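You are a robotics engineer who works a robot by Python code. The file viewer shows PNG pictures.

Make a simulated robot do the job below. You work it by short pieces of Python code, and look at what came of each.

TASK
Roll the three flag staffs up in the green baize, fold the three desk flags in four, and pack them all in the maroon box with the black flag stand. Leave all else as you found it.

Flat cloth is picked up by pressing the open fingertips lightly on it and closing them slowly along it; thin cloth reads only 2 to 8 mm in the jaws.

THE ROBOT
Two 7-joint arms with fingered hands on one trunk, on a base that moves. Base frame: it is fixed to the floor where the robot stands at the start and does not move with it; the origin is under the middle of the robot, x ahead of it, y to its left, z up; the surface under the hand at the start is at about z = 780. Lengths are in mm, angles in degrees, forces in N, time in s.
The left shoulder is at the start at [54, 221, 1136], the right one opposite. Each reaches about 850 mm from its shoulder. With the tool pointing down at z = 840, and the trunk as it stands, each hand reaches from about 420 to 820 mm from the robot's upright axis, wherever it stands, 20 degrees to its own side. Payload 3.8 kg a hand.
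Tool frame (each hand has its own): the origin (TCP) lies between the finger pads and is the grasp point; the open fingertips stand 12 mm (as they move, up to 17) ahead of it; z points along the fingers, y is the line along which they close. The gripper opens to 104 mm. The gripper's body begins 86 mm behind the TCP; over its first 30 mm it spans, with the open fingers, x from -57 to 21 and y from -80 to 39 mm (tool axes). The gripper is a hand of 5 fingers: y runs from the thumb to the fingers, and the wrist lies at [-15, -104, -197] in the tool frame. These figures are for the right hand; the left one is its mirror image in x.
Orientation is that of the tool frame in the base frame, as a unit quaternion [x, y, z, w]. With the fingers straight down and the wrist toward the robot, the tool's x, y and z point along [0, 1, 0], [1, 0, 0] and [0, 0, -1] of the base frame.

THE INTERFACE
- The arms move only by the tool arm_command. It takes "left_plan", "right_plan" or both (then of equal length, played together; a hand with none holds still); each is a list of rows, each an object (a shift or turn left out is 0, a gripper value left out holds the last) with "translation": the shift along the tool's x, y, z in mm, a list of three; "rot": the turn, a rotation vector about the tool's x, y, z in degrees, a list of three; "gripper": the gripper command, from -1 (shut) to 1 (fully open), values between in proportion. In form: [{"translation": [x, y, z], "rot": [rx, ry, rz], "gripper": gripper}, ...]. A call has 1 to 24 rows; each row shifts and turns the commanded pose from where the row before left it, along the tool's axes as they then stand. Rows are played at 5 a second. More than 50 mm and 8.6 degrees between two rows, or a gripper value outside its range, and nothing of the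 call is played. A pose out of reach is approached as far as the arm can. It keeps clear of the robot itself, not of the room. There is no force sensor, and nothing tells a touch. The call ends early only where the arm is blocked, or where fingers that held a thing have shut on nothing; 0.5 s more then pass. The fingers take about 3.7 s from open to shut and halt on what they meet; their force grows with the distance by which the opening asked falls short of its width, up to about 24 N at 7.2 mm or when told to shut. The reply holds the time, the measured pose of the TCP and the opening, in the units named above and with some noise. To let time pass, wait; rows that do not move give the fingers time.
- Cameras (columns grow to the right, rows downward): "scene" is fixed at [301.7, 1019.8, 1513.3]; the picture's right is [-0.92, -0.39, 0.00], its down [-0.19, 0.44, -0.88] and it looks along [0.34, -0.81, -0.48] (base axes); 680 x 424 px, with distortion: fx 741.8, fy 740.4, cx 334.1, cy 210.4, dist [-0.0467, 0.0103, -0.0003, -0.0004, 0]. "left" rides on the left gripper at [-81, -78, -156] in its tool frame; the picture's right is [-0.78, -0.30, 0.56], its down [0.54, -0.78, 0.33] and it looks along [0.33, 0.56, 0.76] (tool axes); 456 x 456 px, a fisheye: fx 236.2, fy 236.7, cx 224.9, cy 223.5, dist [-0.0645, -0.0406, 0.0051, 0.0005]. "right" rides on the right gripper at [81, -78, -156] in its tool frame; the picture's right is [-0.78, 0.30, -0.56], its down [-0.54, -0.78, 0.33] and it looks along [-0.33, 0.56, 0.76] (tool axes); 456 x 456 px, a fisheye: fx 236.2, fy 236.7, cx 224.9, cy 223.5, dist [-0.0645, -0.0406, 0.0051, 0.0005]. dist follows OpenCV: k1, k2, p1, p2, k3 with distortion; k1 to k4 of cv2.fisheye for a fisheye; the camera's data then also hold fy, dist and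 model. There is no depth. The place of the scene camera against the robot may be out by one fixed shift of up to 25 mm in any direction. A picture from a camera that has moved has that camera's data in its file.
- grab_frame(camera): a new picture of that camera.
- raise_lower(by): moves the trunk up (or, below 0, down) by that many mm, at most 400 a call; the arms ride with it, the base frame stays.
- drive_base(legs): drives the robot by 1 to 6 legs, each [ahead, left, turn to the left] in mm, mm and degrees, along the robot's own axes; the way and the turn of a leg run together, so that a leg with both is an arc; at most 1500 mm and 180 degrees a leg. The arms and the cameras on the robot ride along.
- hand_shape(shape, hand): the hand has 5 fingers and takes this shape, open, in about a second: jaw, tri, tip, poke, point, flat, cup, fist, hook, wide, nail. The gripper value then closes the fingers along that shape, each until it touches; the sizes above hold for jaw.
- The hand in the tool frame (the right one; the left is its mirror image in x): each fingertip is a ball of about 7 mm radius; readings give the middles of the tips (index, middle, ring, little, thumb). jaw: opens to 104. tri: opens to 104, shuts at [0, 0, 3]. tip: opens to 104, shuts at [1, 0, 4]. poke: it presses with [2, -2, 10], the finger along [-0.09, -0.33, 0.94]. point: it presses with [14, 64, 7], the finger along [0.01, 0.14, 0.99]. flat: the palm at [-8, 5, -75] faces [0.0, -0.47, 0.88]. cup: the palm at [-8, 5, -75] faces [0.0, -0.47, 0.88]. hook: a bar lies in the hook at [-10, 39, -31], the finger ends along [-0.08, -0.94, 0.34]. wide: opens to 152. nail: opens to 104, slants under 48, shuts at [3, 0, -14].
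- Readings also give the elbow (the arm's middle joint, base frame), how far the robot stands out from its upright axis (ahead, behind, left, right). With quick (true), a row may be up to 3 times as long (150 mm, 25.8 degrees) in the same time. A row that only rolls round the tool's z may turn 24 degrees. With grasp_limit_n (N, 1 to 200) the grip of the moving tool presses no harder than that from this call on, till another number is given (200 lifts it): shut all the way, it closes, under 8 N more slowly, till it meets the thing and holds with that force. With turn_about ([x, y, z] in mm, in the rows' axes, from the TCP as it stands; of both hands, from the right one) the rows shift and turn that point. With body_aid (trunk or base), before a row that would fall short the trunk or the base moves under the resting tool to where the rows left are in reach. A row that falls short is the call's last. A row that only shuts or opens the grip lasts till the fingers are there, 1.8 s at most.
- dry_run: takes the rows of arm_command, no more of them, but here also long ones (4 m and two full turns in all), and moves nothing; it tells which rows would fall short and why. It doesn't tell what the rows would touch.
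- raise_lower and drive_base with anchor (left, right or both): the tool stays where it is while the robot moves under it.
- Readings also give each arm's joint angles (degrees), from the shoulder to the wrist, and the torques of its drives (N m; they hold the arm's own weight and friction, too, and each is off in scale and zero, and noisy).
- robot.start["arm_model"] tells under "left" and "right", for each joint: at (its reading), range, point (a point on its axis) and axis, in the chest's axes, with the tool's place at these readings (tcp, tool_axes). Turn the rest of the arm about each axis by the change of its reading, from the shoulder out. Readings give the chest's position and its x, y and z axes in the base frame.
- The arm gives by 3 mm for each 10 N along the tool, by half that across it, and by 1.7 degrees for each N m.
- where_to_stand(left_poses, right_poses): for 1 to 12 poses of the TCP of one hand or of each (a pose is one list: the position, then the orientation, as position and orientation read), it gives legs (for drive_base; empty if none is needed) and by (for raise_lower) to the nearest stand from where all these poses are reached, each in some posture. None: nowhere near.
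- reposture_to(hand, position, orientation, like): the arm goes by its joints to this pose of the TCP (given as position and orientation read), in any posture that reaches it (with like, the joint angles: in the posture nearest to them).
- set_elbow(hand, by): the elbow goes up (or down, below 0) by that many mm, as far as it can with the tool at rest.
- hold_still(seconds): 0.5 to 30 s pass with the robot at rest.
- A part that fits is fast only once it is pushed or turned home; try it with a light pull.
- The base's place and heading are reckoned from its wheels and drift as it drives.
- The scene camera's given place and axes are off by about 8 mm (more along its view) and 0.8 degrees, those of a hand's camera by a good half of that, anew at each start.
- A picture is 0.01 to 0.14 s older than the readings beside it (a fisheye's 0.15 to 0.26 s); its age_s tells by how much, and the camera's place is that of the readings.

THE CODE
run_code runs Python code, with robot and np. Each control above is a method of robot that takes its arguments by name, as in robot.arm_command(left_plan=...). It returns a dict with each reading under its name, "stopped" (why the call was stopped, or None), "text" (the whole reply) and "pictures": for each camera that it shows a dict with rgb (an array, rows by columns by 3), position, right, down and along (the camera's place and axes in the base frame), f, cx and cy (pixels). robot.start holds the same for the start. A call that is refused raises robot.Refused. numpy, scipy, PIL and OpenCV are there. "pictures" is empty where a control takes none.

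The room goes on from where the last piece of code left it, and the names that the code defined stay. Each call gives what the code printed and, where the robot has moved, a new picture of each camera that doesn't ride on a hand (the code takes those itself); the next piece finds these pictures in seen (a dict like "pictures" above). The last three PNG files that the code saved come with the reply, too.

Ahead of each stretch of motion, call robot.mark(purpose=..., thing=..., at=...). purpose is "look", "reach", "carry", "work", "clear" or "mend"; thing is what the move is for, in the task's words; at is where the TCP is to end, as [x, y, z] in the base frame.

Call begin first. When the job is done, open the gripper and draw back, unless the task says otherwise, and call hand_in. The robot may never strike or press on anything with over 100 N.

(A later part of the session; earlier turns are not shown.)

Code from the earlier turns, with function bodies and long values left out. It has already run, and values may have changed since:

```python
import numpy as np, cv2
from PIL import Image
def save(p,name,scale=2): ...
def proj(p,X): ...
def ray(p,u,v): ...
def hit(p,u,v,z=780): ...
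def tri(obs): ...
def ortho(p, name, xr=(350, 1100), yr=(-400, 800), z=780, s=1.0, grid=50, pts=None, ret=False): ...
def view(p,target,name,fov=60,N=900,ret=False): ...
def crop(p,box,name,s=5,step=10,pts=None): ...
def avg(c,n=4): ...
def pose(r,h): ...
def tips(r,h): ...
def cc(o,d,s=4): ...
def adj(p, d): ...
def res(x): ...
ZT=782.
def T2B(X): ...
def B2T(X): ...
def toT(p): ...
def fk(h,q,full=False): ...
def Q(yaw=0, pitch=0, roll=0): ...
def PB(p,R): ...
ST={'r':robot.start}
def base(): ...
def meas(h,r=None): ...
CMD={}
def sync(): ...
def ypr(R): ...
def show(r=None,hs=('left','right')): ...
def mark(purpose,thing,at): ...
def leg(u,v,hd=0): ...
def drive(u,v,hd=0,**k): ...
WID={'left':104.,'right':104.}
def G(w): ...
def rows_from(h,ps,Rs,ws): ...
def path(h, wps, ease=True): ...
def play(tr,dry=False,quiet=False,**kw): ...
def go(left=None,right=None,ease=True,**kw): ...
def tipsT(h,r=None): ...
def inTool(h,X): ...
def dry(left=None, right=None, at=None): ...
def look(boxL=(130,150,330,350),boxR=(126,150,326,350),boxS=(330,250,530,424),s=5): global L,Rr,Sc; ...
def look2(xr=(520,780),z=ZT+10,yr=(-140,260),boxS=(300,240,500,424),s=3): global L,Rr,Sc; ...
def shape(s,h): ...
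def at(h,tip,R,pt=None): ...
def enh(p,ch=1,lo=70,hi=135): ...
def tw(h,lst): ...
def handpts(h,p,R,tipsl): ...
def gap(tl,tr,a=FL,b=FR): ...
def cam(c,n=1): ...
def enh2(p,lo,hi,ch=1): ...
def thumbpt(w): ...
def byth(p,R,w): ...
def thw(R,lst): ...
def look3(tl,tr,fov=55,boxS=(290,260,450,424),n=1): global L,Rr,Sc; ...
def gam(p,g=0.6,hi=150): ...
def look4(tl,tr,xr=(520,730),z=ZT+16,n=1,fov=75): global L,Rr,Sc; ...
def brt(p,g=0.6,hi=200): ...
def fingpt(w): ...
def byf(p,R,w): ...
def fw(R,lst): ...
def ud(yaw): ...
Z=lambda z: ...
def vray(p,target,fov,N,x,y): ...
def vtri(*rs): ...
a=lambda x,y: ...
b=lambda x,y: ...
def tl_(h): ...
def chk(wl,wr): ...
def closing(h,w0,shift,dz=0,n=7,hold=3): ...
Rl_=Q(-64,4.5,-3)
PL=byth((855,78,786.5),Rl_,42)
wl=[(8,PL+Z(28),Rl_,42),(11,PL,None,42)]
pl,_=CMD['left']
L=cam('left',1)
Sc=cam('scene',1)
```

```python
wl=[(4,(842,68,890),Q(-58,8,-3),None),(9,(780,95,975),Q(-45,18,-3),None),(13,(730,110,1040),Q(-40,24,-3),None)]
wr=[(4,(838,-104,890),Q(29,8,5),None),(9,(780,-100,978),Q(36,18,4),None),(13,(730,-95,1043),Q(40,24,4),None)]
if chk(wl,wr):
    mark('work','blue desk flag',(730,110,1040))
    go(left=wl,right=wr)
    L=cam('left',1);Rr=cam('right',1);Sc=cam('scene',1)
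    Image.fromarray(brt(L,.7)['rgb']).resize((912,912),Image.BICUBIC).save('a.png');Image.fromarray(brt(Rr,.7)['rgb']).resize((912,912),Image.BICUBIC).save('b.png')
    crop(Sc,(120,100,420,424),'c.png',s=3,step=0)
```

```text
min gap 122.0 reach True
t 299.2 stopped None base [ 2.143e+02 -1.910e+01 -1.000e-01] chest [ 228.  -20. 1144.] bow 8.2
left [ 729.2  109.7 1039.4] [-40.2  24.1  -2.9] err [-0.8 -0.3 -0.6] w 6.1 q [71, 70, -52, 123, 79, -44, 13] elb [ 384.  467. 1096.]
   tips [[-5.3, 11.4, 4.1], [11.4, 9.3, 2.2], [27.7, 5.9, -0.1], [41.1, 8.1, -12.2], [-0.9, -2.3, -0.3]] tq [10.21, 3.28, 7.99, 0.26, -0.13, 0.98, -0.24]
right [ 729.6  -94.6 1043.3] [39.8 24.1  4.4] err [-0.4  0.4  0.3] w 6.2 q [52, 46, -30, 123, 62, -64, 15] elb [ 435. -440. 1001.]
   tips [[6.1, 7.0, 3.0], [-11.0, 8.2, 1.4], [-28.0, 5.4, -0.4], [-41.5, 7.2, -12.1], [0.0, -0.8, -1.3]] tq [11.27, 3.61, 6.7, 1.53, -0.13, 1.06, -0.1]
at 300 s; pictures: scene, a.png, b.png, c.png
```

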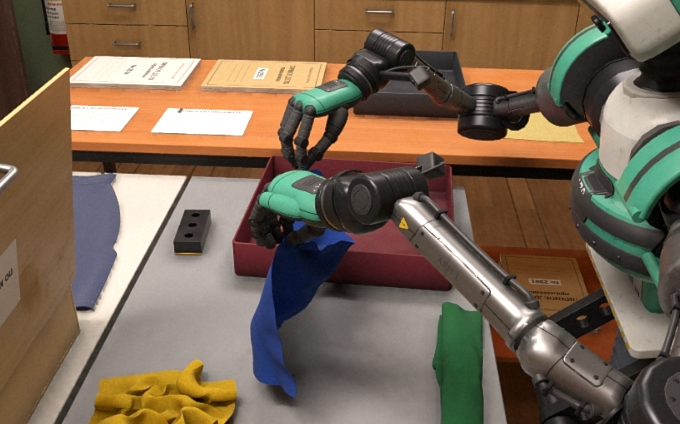

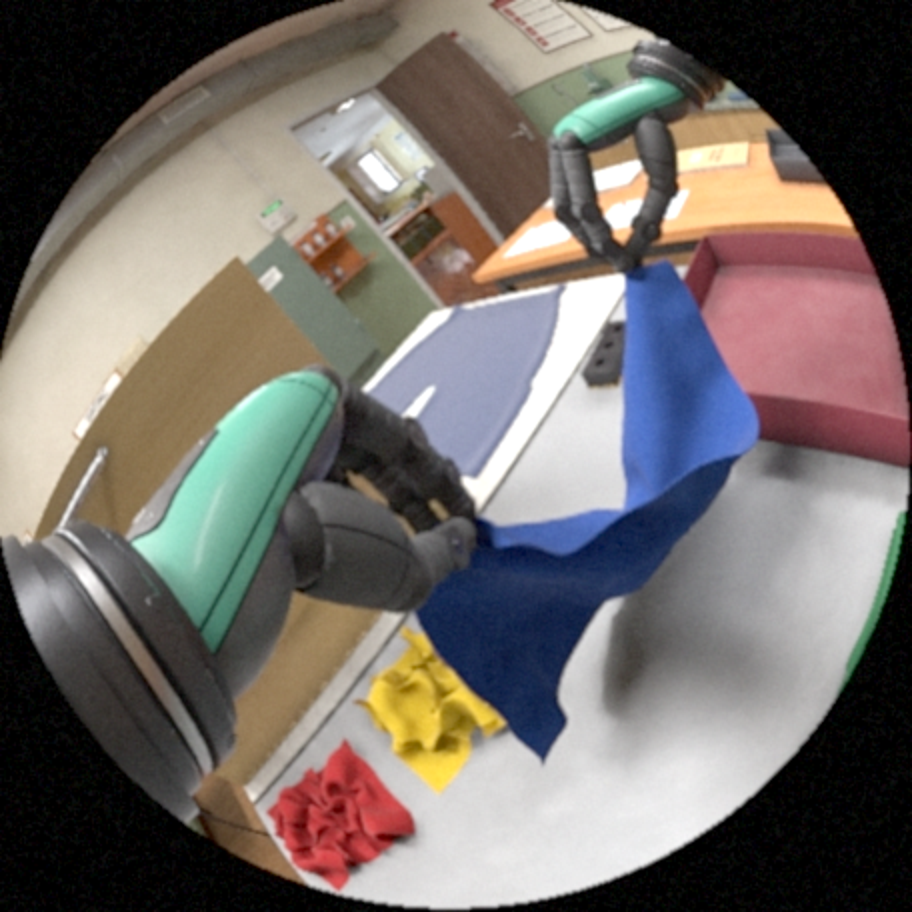

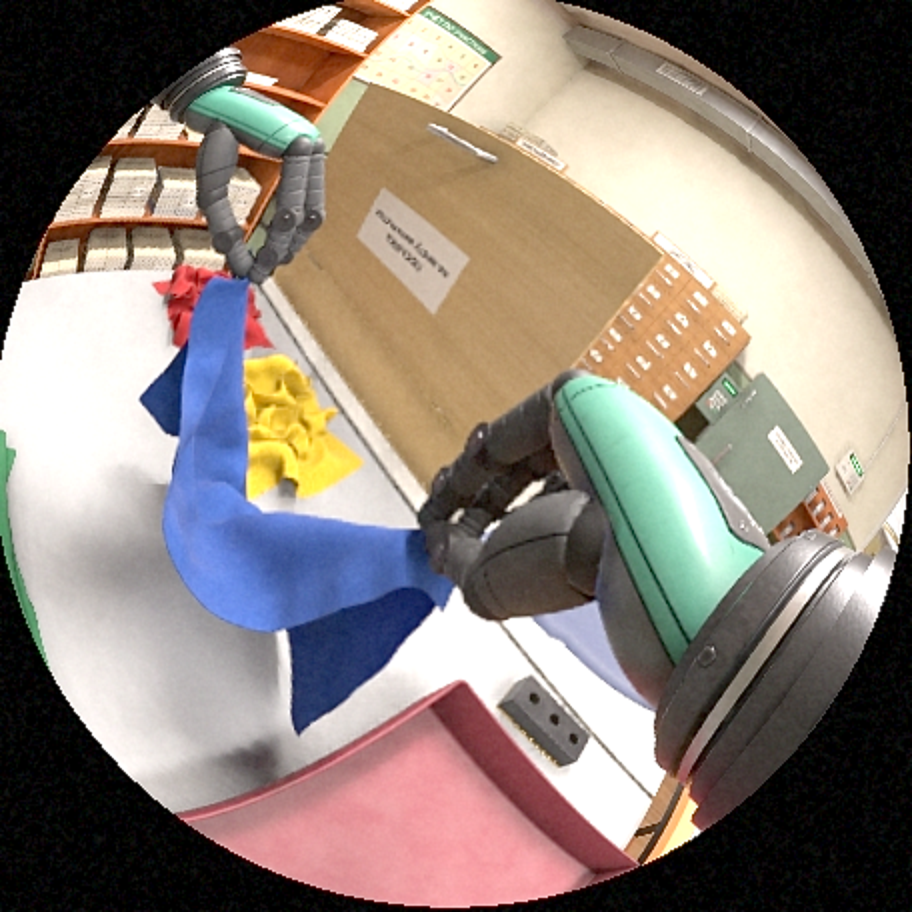

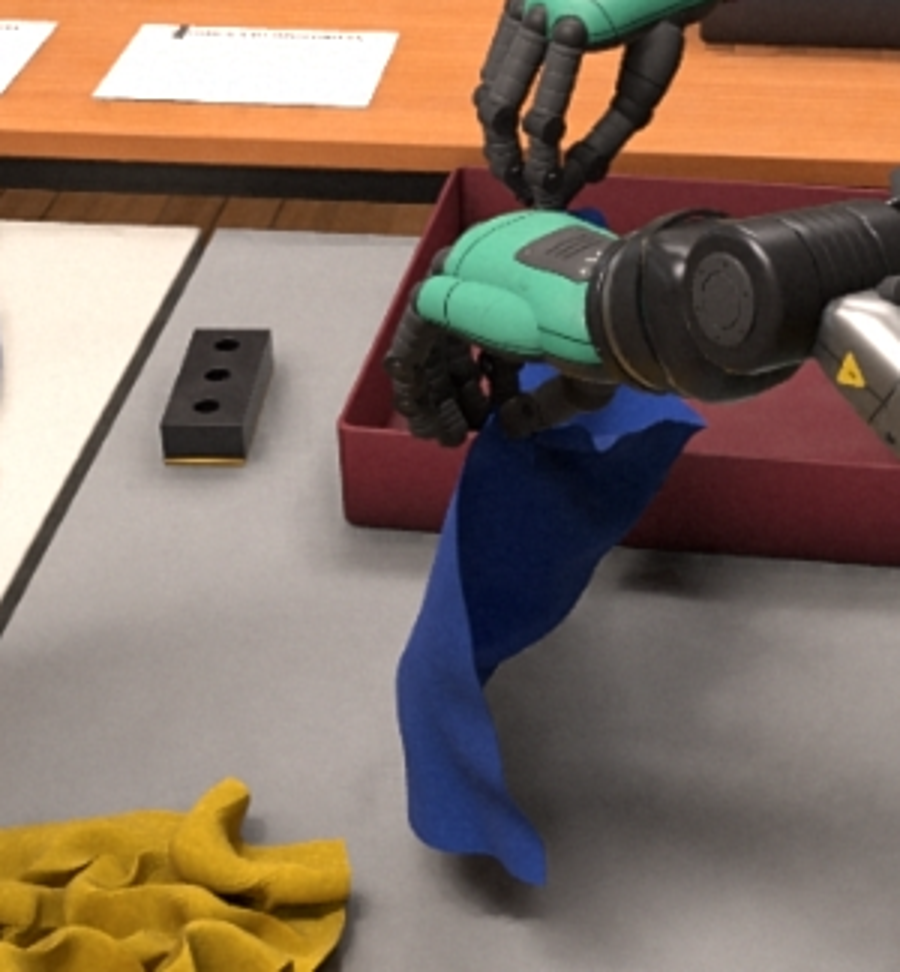

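```python
h2=lambda x,y:((x+.5)/2-.5,(y+.5)/2-.5)
def T2(a,b): 
    X,e=tri([(L,*h2(*a)),(Rr,*h2(*b))]);return X.round(1),e
pl,pr=meas('left')[0],meas('right')[0]
ap,e=T2((625,510),(250,503));print('apex',ap,e,np.linalg.norm(ap-pl)+np.linalg.norm(ap-pr))
print('BL',T2((543,762),(140,400)))
print('BL scene',tri([(L,*h2(543,762)),(Sc,120+545/3,100+885/3)]))
print('left ear',T2((480,548),(212,278)))
print('right ear',T2((668,262),(445,607)))
print('edge mid',T2((745,452),(190,590)),T2((630,512),(168,500)))
print('BR ray at z',[hit(Rr,*h2(298,733),z=z).round(0) for z in (785,800,815)])
```

```text
apex [742.6  16.2 917.2] [np.float64(3.4), np.float64(3.4)] 322.7876565082581
BL (array([717.9, 188.8, 855.4]), [np.float64(8.5), np.float64(8.5)])
BL scene (array([714.11736499, 190.91797801, 862.27534809]), [np.float64(9.1), np.float64(9.1)])
left ear (array([ 710.4,  109.5, 1032.8]), [np.float64(4.9), np.float64(4.9)])
right ear (array([ 723.7, -117.7, 1023.1]), [np.float64(2.5), np.float64(2.5)])
edge mid (array([667.6, -35.7, 928. ]), [np.float64(2.6), np.float64(2.6)]) (array([697.3,  28.8, 939.3]), [np.float64(25.1), np.float64(25.1)])
BR ray at z [array([ 732., -132.,  785.]), array([ 727., -132.,  800.]), array([ 721., -131.,  815.])]
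at 300 s; pictures: none, as the robot has not moved
```

```python
wl=[(7,(705,187,1048),Q(-40,24,-3),None)];wr=[(7,(705,-98,1051),None,None)]
if chk(wl,wr):
    mark('work','blue desk flag',(705,187,1048))
    go(left=wl,right=wr)
    L=cam('left',1);Rr=cam('right',1);Sc=cam('scene',1)
    L=cam('left',1);Rr=cam('right',1);Sc=cam('scene',1)
    def full(p,name,g=.7): Image.fromarray(brt(p,g)['rgb']).resize((912,912),Image.BICUBIC).save(name)
    full(L,'a.png');full(Rr,'b.png')
    crop(brt(Sc,.8),(170,100,470,424),'c.png',s=3,step=0)
```

```text
min gap 171.0 reach True
t 303.6 stopped None base [ 2.144e+02 -1.910e+01 -1.000e-01] chest [ 228.  -20. 1144.] bow 8.2
left [ 704.3  187.7 1047.4] [-40.2  24.1  -2.9] err [-0.7  0.7 -0.6] w 6.1 q [66, 87, -48, 124, 102, -38, -6] elb [ 310.  492. 1134.]
   tips [[-5.3, 11.4, 4.1], [11.4, 9.3, 2.2], [27.7, 5.9, -0.1], [41.1, 8.1, -12.2], [-0.9, -2.3, -0.3]] tq [7.45, 5.55, 8.09, -0.08, 0.13, 0.92, -0.24]
right [ 704.3  -97.2 1051.5] [39.8 24.1  4.4] err [-0.7  0.8  0.5] w 6.2 q [51, 49, -27, 128, 63, -65, 18] elb [ 424. -451. 1005.]
   tips [[6.1, 7.0, 3.0], [-11.0, 8.2, 1.4], [-28.0, 5.4, -0.4], [-41.5, 7.2, -12.1], [0.0, -0.8, -1.3]] tq [11.19, 3.09, 6.44, 0.97, -0.12, 1.03, -0.12]
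at 304 s; pictures: scene, a.png, b.png, c.png
```

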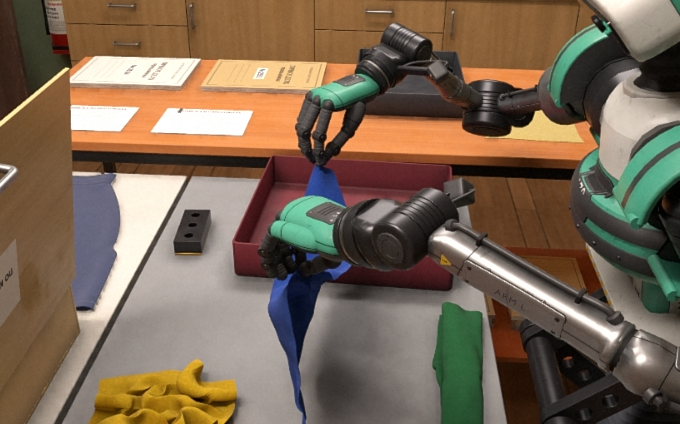

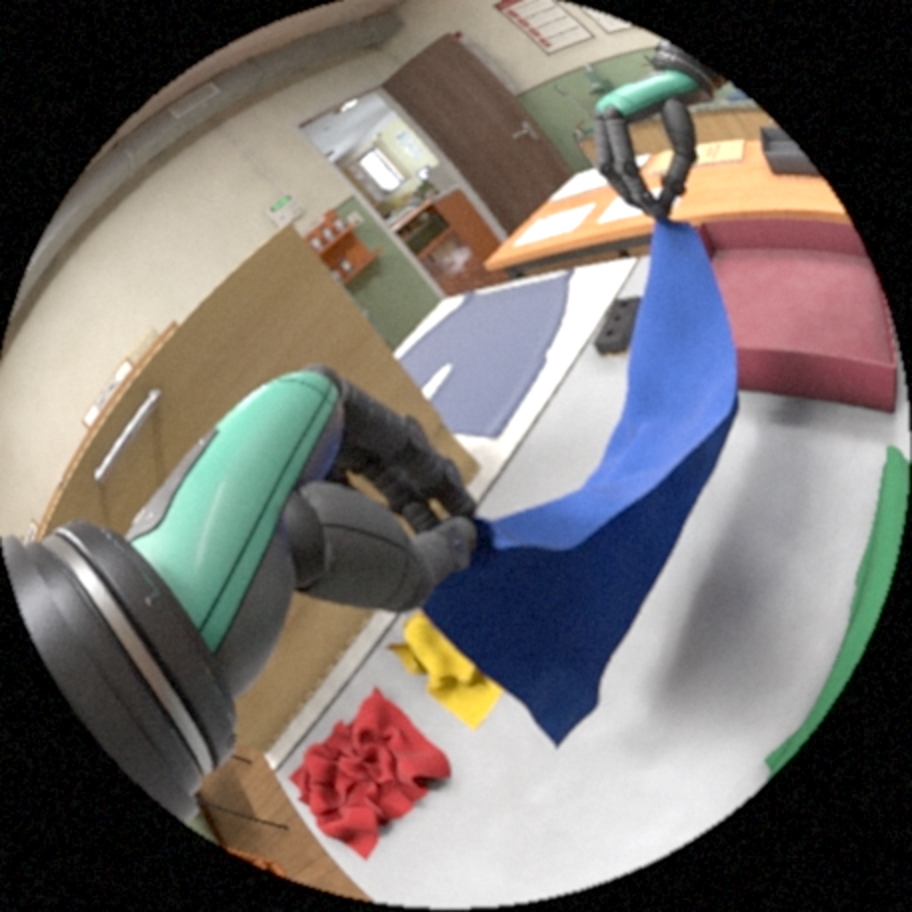

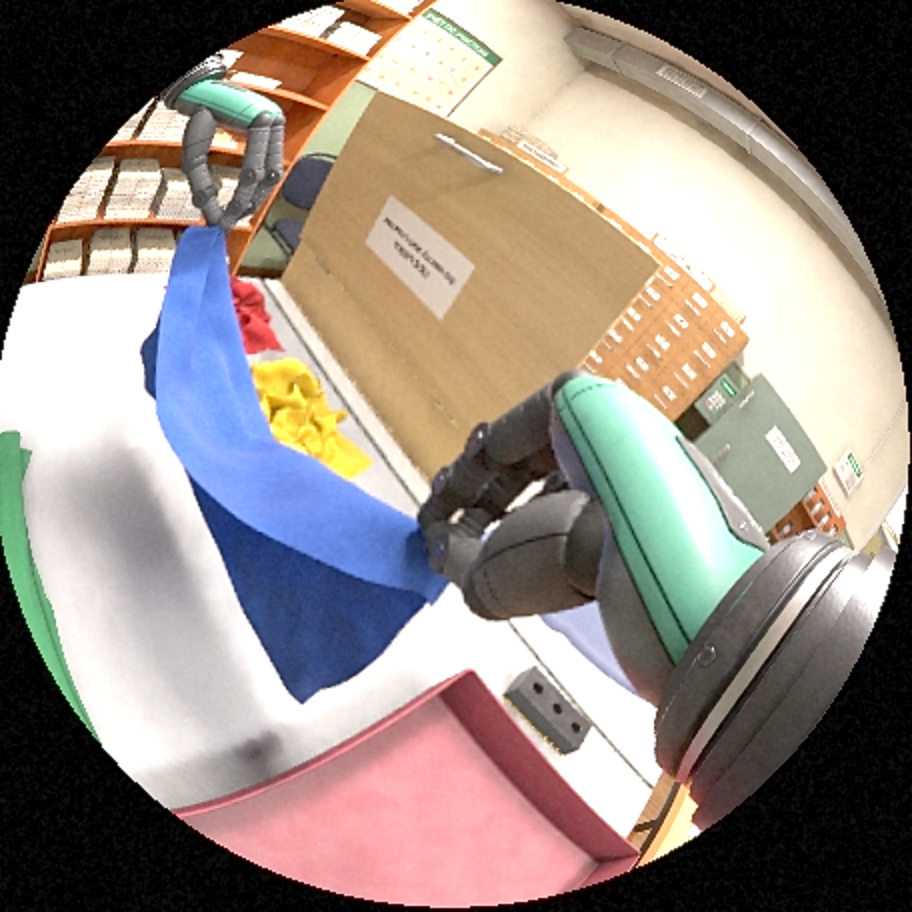

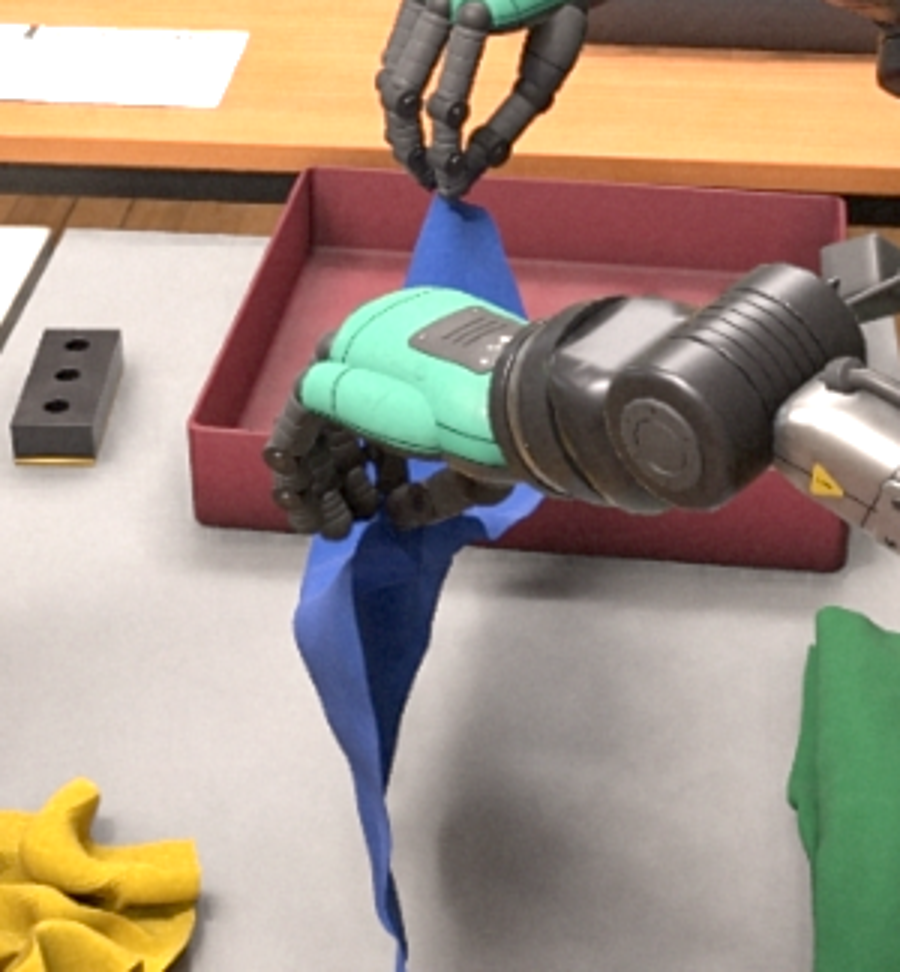

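```python
def onu(p,x,y,u):
    w=ray(p,*h2(x,y));return p['position']+w*(u-p['position'][0])/w[0]
pl,pr=meas('left')[0],meas('right')[0]
for u in (705,715,725):
    P=np.array([pl]+[onu(L,x,y,u) for x,y in [(540,505),(590,475),(625,410),(635,330)]]+[pr]);P2=np.array([pr]+[onu(Rr,x,y,u) for x,y in [(340,478),(275,440),(245,360)]]+[pl])
    print(u,np.linalg.norm(np.diff(P,axis=0),axis=1).sum().round(),P[:,2].min().round(),np.linalg.norm(np.diff(P2,axis=0),axis=1).sum().round(),P2[:,2].min().round())
for u in (690,705,720): print('BL',onu(L,558,745,u).round(),'BR',onu(Rr,303,702,u).round())
print('ears',T2((690,224),(430,603)),T2((480,552),(190,228)))
print(L['position'],Rr['position'])
```

```text
705 314.0 993.0 308.0 993.0
715 325.0 982.0 320.0 981.0
725 340.0 971.0 336.0 969.0
BL [690. 249. 886.] BR [ 690. -116.  881.]
BL [705. 252. 856.] BR [ 705. -115.  848.]
BL [720. 255. 826.] BR [ 720. -113.  815.]
ears (array([ 699.4, -114.3, 1025.3]), [np.float64(1.8), np.float64(1.8)]) (array([ 686.2,  188.1, 1039.4]), [np.float64(4.5), np.float64(4.5)])
[ 552.58499631  221.44583884 1164.24401139] [ 558.28860715 -130.27253805 1169.85388073]
at 304 s; pictures: none, as the robot has not moved
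```

```python
wl=[(6,(655,212,1035),Q(-40,18,-3),None),(10,(690,212,995),None,None),(15,(748,212,940),None,None),(20,(800,212,886),Q(-40,12,-3),None)]
wr=[(6,(655,-98,1038),Q(40,18,4),None),(10,(690,-98,998),None,None),(15,(748,-98,943),None,None),(20,(800,-98,890),Q(40,12,4),None)]
if chk(wl,wr):
    mark('work','blue desk flag',(800,212,886))
    go(left=wl,right=wr)
    L=cam('left',2);Rr=cam('right',2);Sc=cam('scene',1)
    ortho(brt(L,.7),'a.png',xr=(600,860),yr=(-160,300),z=ZT+2,s=2.2,grid=20);ortho(brt(Rr,.7),'b.png',xr=(600,860),yr=(-160,300),z=ZT+2,s=2.2,grid=20)
    crop(brt(Sc,.8),(170,200,470,424),'c.png',s=3,step=0)
```

```text
min gap 246.0 reach True
STOPPED time_s: 306.9
left_position: [568.8, 421.4, 1009.0]
left_orientation: [0.816, 0.556, 0.067, 0.142]
left_width: 6.1
left_shape: jaw
left_fingertips: [[-5.3, 11.4, 4.1], [11.4, 9.3, 2.2], [27.7, 5.9, -0.1], [41.1, 8.1, -12.2], [-0.9, -2.3, -0.3]]
left_joint angles: [62.7, 93.5, -50.0, 127.0, 105.7, -38.0, -10.8]
left_joint torques: [6.24, 6.76, 7.71, 0.02, 0.09, 0.99, -0.23]
left_elbow: [104.0, 559.0, 1151.1]
right_position: [669.5, 129.6, 1013.4]
right_orientation: [0.259, 0.952, 0.16, 0.008]
right_width: 0.0
right_shape: jaw
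right_fingertips: [[6.5, 4.7, 3.9], [-10.6, 3.7, 4.6], [-28.4, 3.4, -
t 306.9 stopped stopped in row 9 (right hand): the held thing left the tool; the commanded pose is now the measured one base [ 2.144e+02 -1.910e+01 -1.000e-01] chest [ 228.  -20. 1143.] bow 8.2
left [ 675.4  212.1 1009. ] [-40.1  17.8  -2.9] err [-1.246e+02  1.000e-01  1.230e+02] w 6.1 q [63, 94, -50, 127, 106, -38, -11] elb [ 281.  494. 1151.]
   tips [[-5.3, 11.4, 4.1], [11.4, 9.3, 2.2], [27.7, 5.9, -0.1], [41.1, 8.1, -12.2], [-0.9, -2.3, -0.3]] tq [6.24, 6.76, 7.71, 0.02, 0.09, 0.99, -0.23]
right [ 675.1  -96.6 1013.4] [39.8 18.   4.1] err [-124.9    1.4  123.4] w 0.0 q [48, 51, -30, 133, 62, -68, 22] elb [ 412. -460. 1006.]
   tips [[6.5, 4.7, 3.9], [-10.6, 3.7, 4.6], [-28.4, 3.4, -0.5], [-42.4, 5.8, -11.5], [-1.0, -4.5, 2.4]] tq [9.45, 4.05, 6.5, 1.38, -0.3, 0.98, -0.06]
at 308 s; pictures: scene, a.png, b.png, c.png
```

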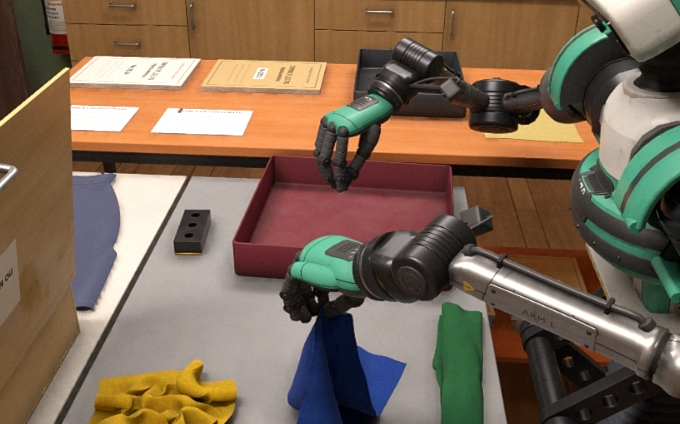

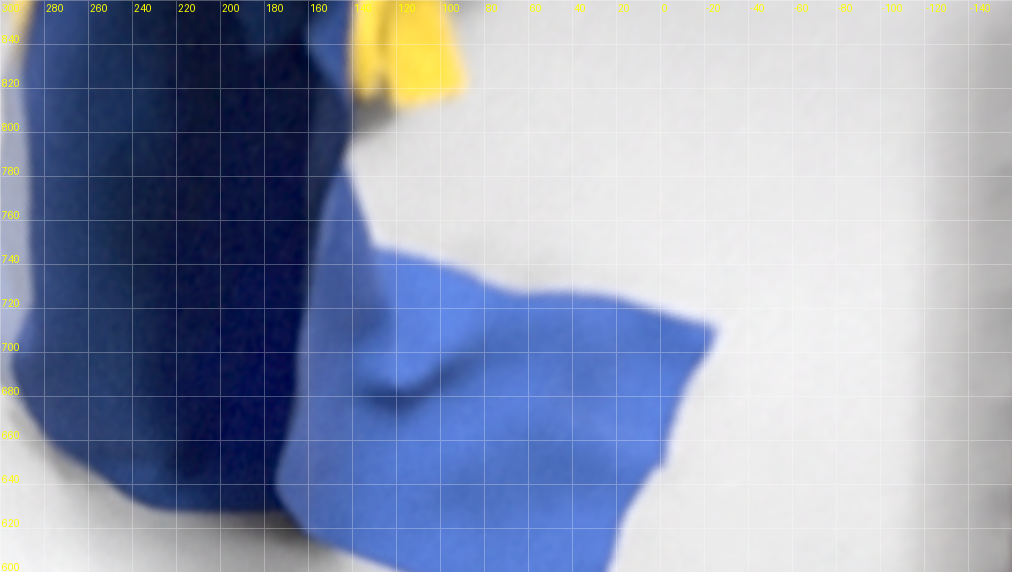

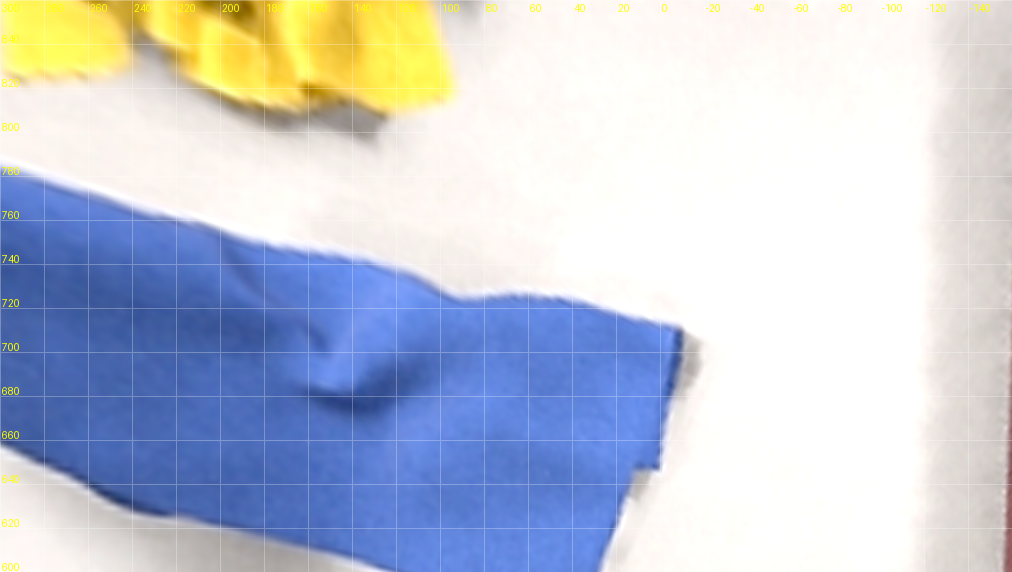

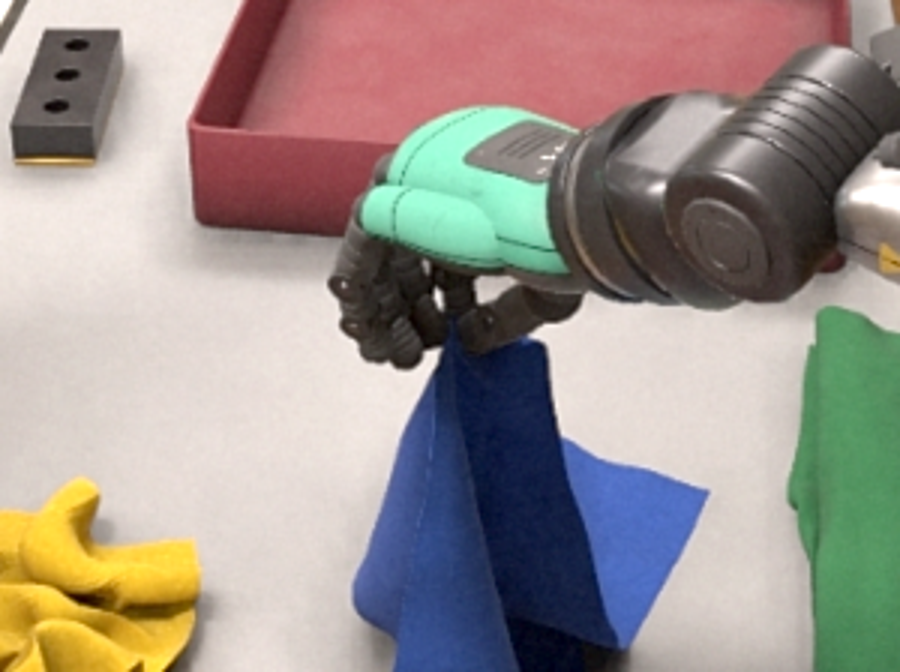

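```python
L=cam('left',3);Rr=cam('right',3);Sc=cam('scene',2)
view(brt(L,.65),(660,130,830),'a.png',fov=75,N=1000);view(brt(Rr,.7),(660,100,830),'b.png',fov=70,N=1000)
crop(brt(Sc,.7),(260,290,440,424),'c.png',s=5,step=0)
print(L['position'],Rr['position'])
```

```text
[ 533.92668098  237.11185313 1139.98169161] [ 539.24270831 -120.90144781 1145.26661846]
at 309 s; pictures: a.png, b.png, c.png
```

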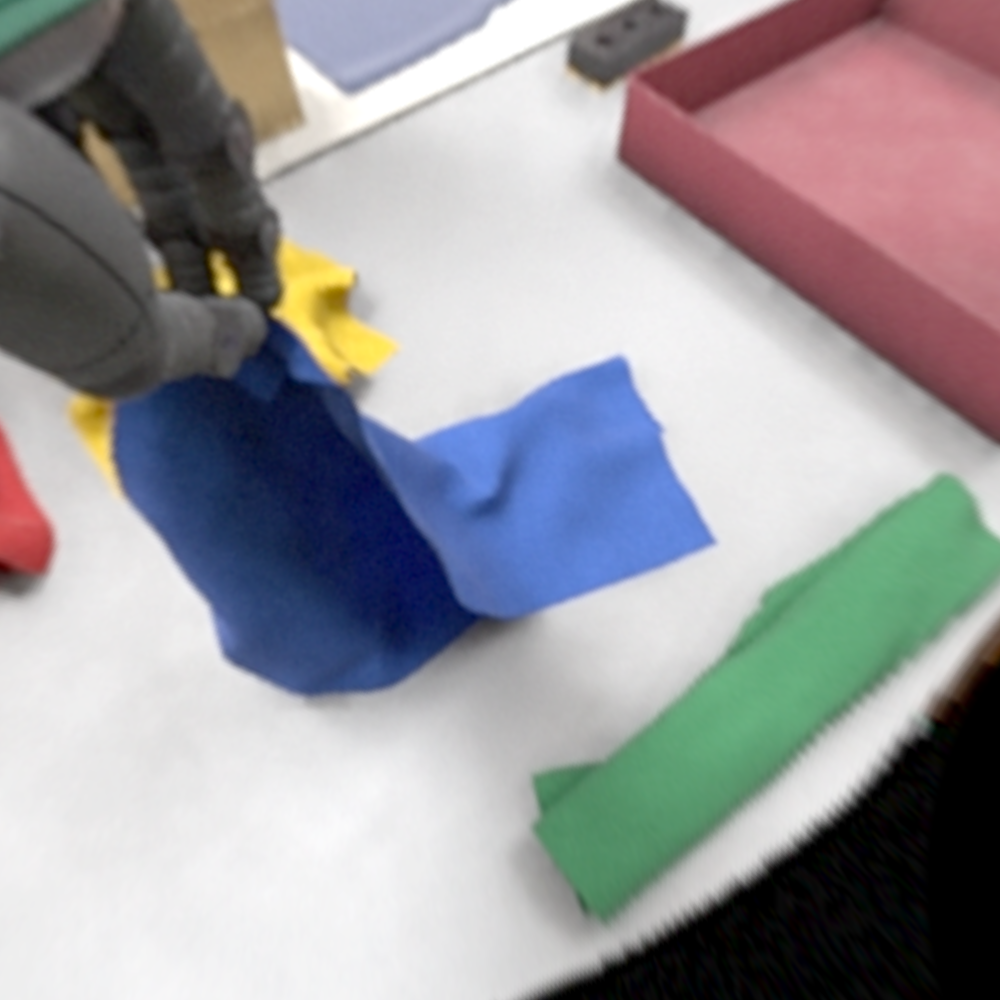

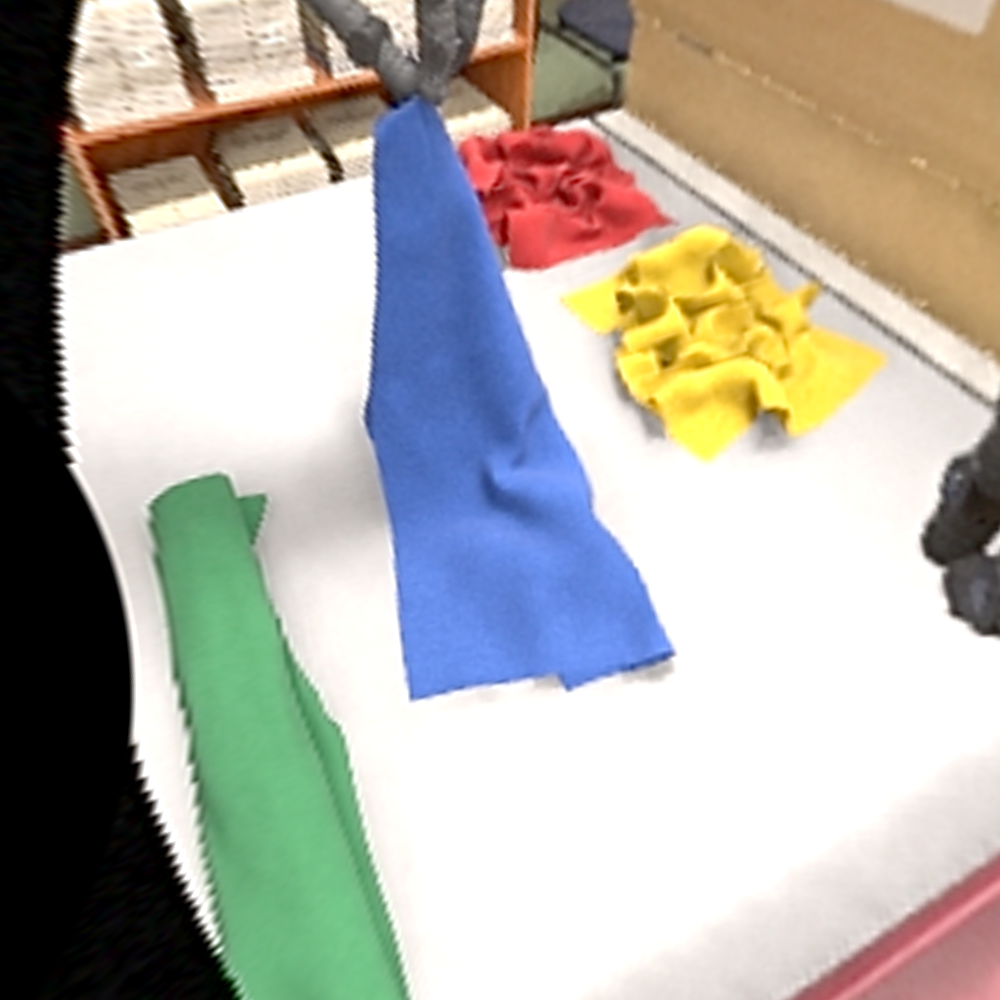

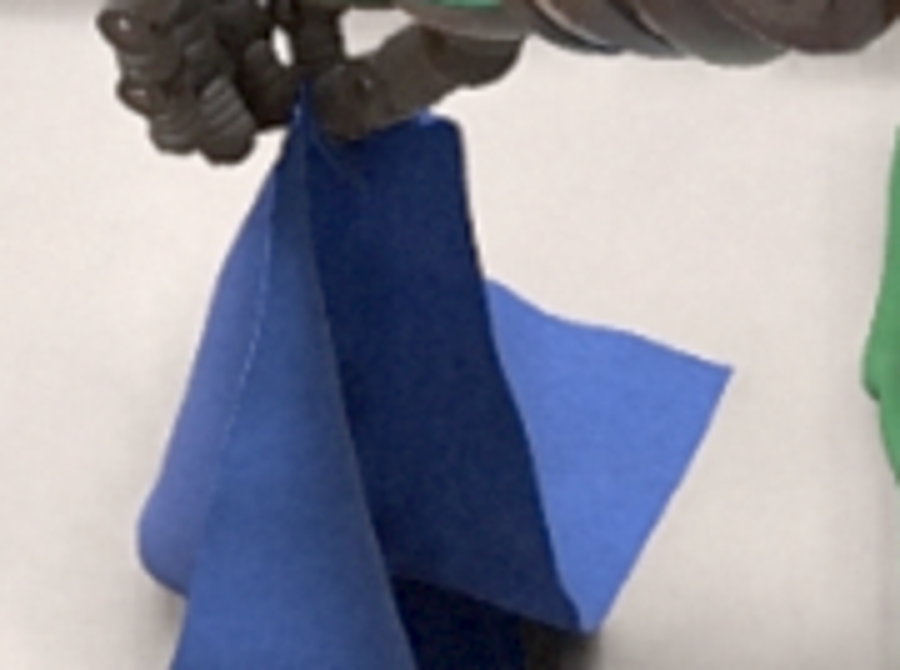

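```python
WID['right']=0.;WID['left']=0.
c=vtri(vray(L,(660,130,830),75,1000,716,543),vray(Rr,(660,100,830),70,1000,412,699));print(c)
Rr_=Q(30,3.5,5);PR=byth((596,38,788),Rr_,38);print(PR)
wr=[(6,(635,-10,920),Q(35,10,5),28),(11,PR+Z(28),Rr_,38)]
if chk(None,wr):
    mark('mend','blue desk flag',PR)
    go(right=wr)
    Rr=cam('right',2)
    ortho(brt(Rr,.8),'b.png',xr=(540,720),yr=(-40,160),z=ZT+2,s=5,grid=10,pts=list(tipsT('right')))
```

```text
(array([572.1,  35.2, 785.3]), [np.float64(0.1), np.float64(0.1)])
[618.88414111  50.96056807 792.10362778]
min gap 165.0 reach True
t 311.2 stopped None base [ 2.143e+02 -1.910e+01 -1.000e-01] chest [ 228.  -20. 1143.] bow 8.2
right [619.   50.9 820.2] [29.9  3.3  4.9] err [ 0.2 -0.   0.1] w 38.5 q [42, 23, -62, 120, 19, -78, 45] elb [ 434. -333.  914.]
   tips [[5.5, 25.7, 3.3], [-10.5, 25.3, 3.8], [-27.4, 26.6, 0.2], [-43.6, 28.0, -12.3], [-0.3, -25.3, 2.5]] tq [9.11, -1.22, 5.11, 5.05, -0.49, 0.76, -0.06]
at 311 s; pictures: scene, b.png
```

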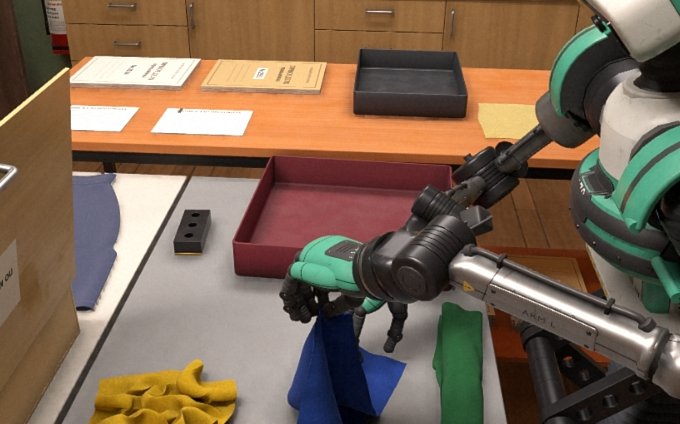

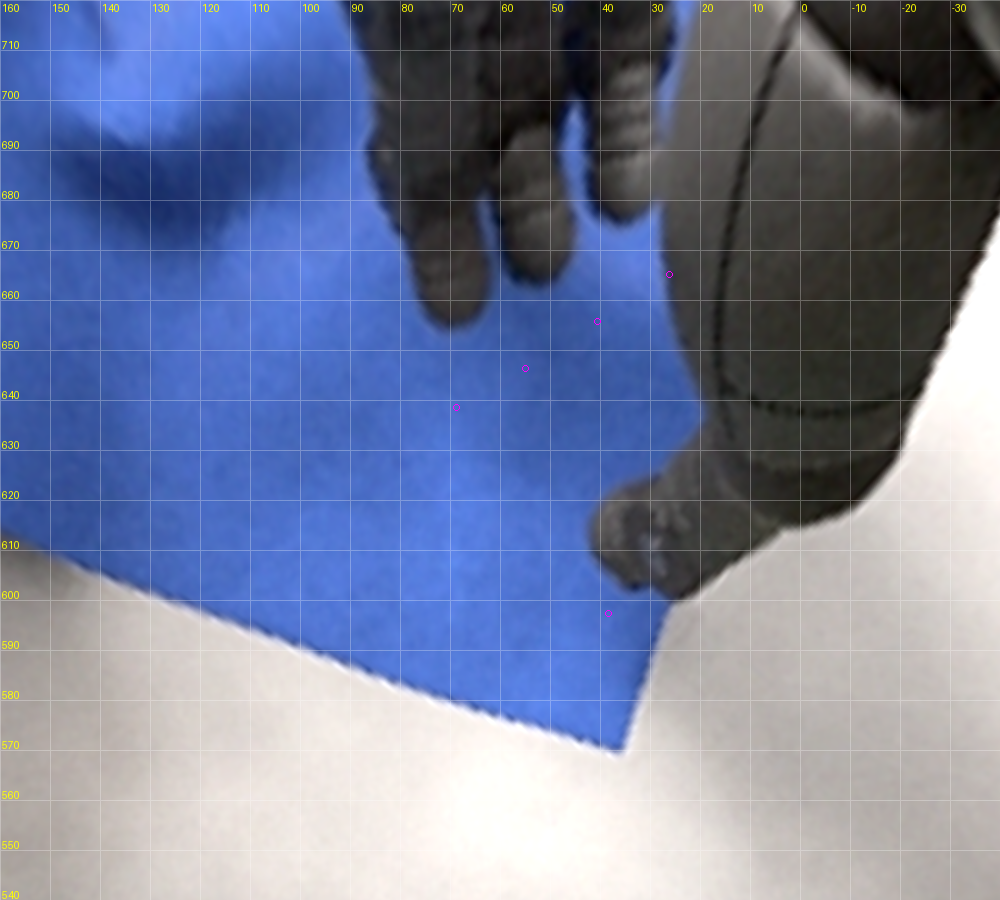

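```python
Rr_=Q(28,3.5,5);PR=byth((583.5,43,787.5),Rr_,38)
wr=[(2,PR+Z(16),Rr_,38),(5,PR,None,38)]
if chk(None,wr):
    go(right=wr)
    go(right=closing('right',38,3,-1.0,n=9),ease=False)
    if ST['r']['right_width']>1:
        pr,_=CMD['right']
        go(right=[(2,pr+Z(6),None,None),(4,pr+Z(14),None,None),(8,pr+[12,0,60],None,None)],ease=False)
    Rr=cam('right',1)
    view(brt(Rr,.7),CMD['right'][0]+[0,30,-20],'b.png',fov=70,N=900)
```

```text
min gap 168.0 reach True
t 312.5 stopped None base [ 2.142e+02 -1.920e+01 -1.000e-01] chest [ 227.  -21. 1144.] bow 8.1
right [606.4  55.4 796.8] [28.2  3.7  4.9] err [-0.4  0.3  5.2] w 39.3 q [40, 24, -66, 120, 13, -76, 48] elb [ 423. -333.  907.]
   tips [[5.5, 25.7, 3.3], [-10.5, 25.3, 3.8], [-27.4, 26.6, 0.2], [-43.6, 28.0, -12.3], [-1.1, -26.2, 2.1]] tq [6.08, -0.07, 2.17, 1.14, 0.11, -0.03, -0.22]
t 315.6 stopped None base [ 2.144e+02 -1.910e+01 -1.000e-01] chest [ 228.  -20. 1144.] bow 8.2
right [609.8  56.8 793.9] [28.1  3.8  5.1] err [0.3 0.2 3.3] w 8.7 q [40, 23, -66, 119, 13, -76, 48] elb [ 423. -332.  906.]
   tips [[5.2, 9.0, 3.2], [-11.0, 7.6, 1.9], [-28.0, 6.8, -0.9], [-41.7, 7.6, -12.1], [1.5, -2.3, 0.1]] tq [6.68, -0.64, 2.59, 2.69, 0.2, 0.0, -0.15]
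t 318.5 stopped None base [ 2.144e+02 -1.910e+01 -1.000e-01] chest [ 228.  -20. 1144.] bow 8.2
right [621.8  56.7 850.8] [28.3  3.4  4.9] err [0.3 0.1 0.2] w 1.8 q [45, 21, -61, 121, 20, -84, 46] elb [ 446. -320.  919.]
   tips [[6.2, 7.8, 3.5], [-10.6, 6.4, 2.8], [-27.8, 3.6, 0.1], [-43.0, 4.8, -11.4], [-0.9, -1.0, -0.4]] tq [10.1, -2.09, 5.21, 4.66, -0.46, 0.65, -0.1]
at 319 s; pictures: scene, b.png
```

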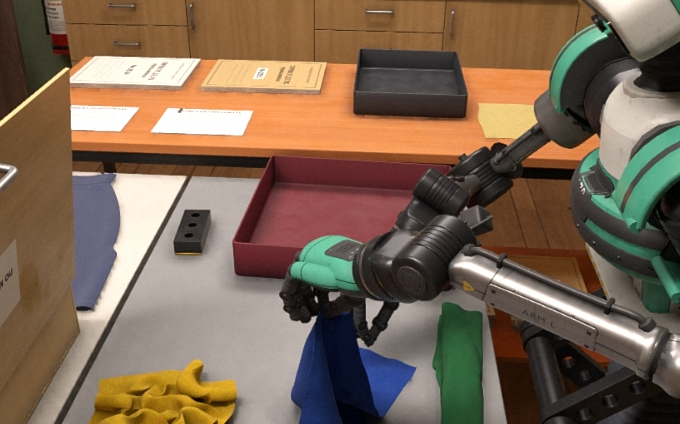

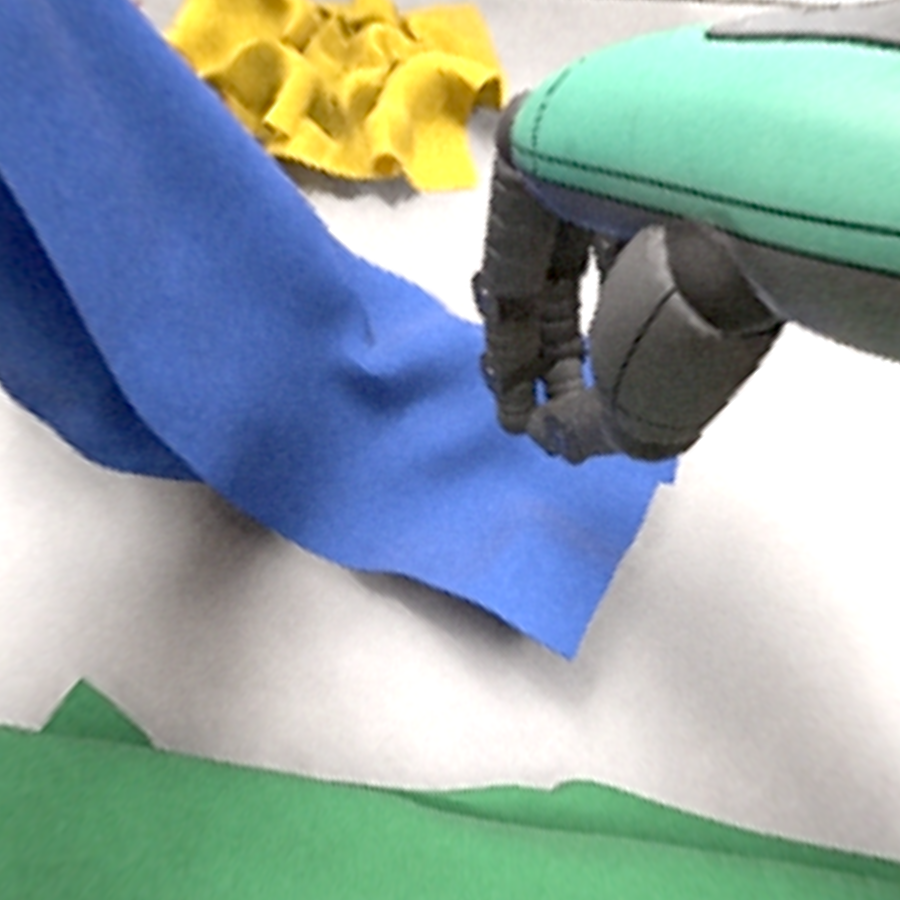

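```python
Rr=cam('right',3)
ortho(brt(Rr,.8),'b.png',xr=(530,710),yr=(-30,170),z=ZT+2,s=5,grid=10,pts=list(tipsT('right')))
ortho(brt(cam('scene',3),.8),'c.png',xr=(530,710),yr=(-30,170),z=ZT+2,s=4,grid=10)
print(Rr['position'])
```

```text
[ 516.85862582   76.00301117 1009.74332749]
at 319 s; pictures: b.png, c.png
```

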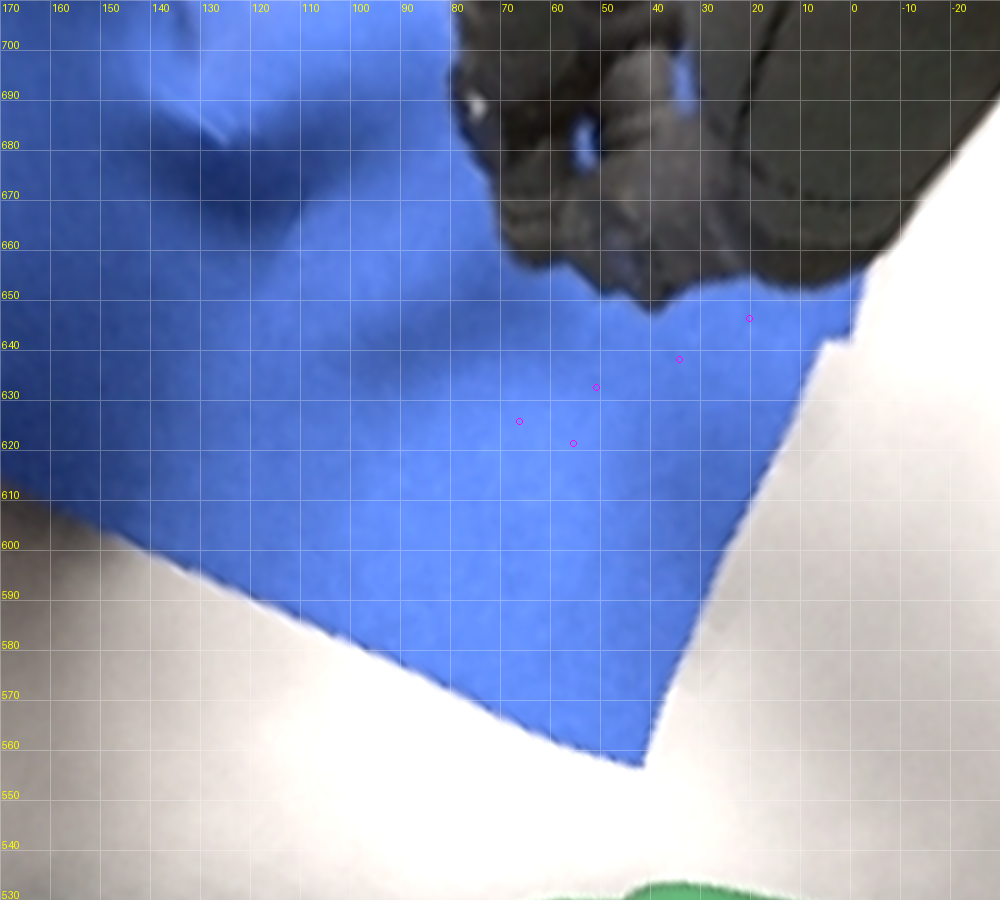

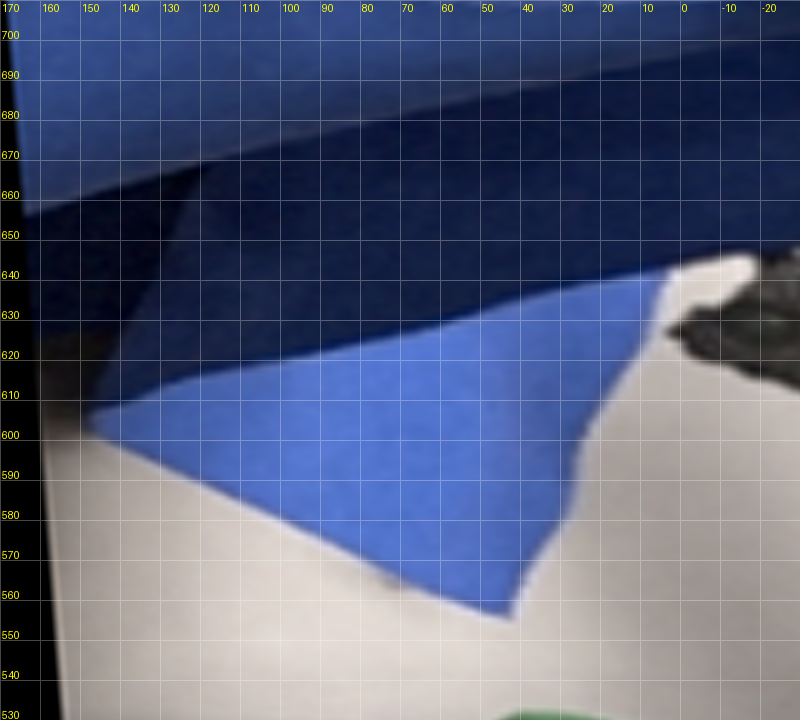

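```python
Rr_=Q(22,3,5);PR=byth((572,48,791.2),Rr_,38);print(PR)
wr=[(7,PR+Z(20),Rr_,38),(10,PR,None,38)]
if chk(None,wr):
    mark('mend','blue desk flag',PR)
    go(right=wr)
    R0=cam('right',1)
    go(right=[(7,PR+Z(-0.5),None,22)],ease=False)
    R1=cam('right',1)
    t=PR+[0,10,-5]
    Image.fromarray(np.hstack([view(brt(p,.7),t,None,fov=45,N=700,ret=True) for p in (R0,R1)])).save('a.png')
```

```text
[596.49747109  57.66261955 795.07397646]
min gap 147.0 reach True
t 321.5 stopped None base [ 2.143e+02 -1.910e+01 -1.000e-01] chest [ 228.  -20. 1144.] bow 8.2
right [596.8  57.9 797.2] [21.9  3.1  5.2] err [0.3 0.2 2.1] w 34.3 q [39, 21, -67, 121, 8, -82, 55] elb [ 420. -322.  900.]
   tips [[6.0, 25.6, 4.1], [-10.6, 25.9, 4.1], [-26.6, 27.0, 0.0], [-41.2, 27.2, -12.0], [-0.1, -27.1, 2.7]] tq [7.5, -1.21, 3.47, 3.22, -0.22, 0.21, -0.2]
t 323.5 stopped None base [ 2.144e+02 -1.910e+01 -1.000e-01] chest [ 228.  -20. 1144.] bow 8.2
right [596.9  58.1 796.6] [21.8  3.1  5.3] err [0.4 0.4 2. ] w 21.4 q [39, 21, -67, 121, 8, -82, 55] elb [ 420. -322.  900.]
   tips [[5.8, 17.4, 3.8], [-10.5, 18.3, 3.3], [-27.5, 18.0, -0.1], [-42.1, 21.7, -12.4], [0.3, -17.9, 3.2]] tq [7.21, -1.2, 3.24, 3.6, -0.03, 0.04, -0.2]
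at 324 s; pictures: scene, a.png
```

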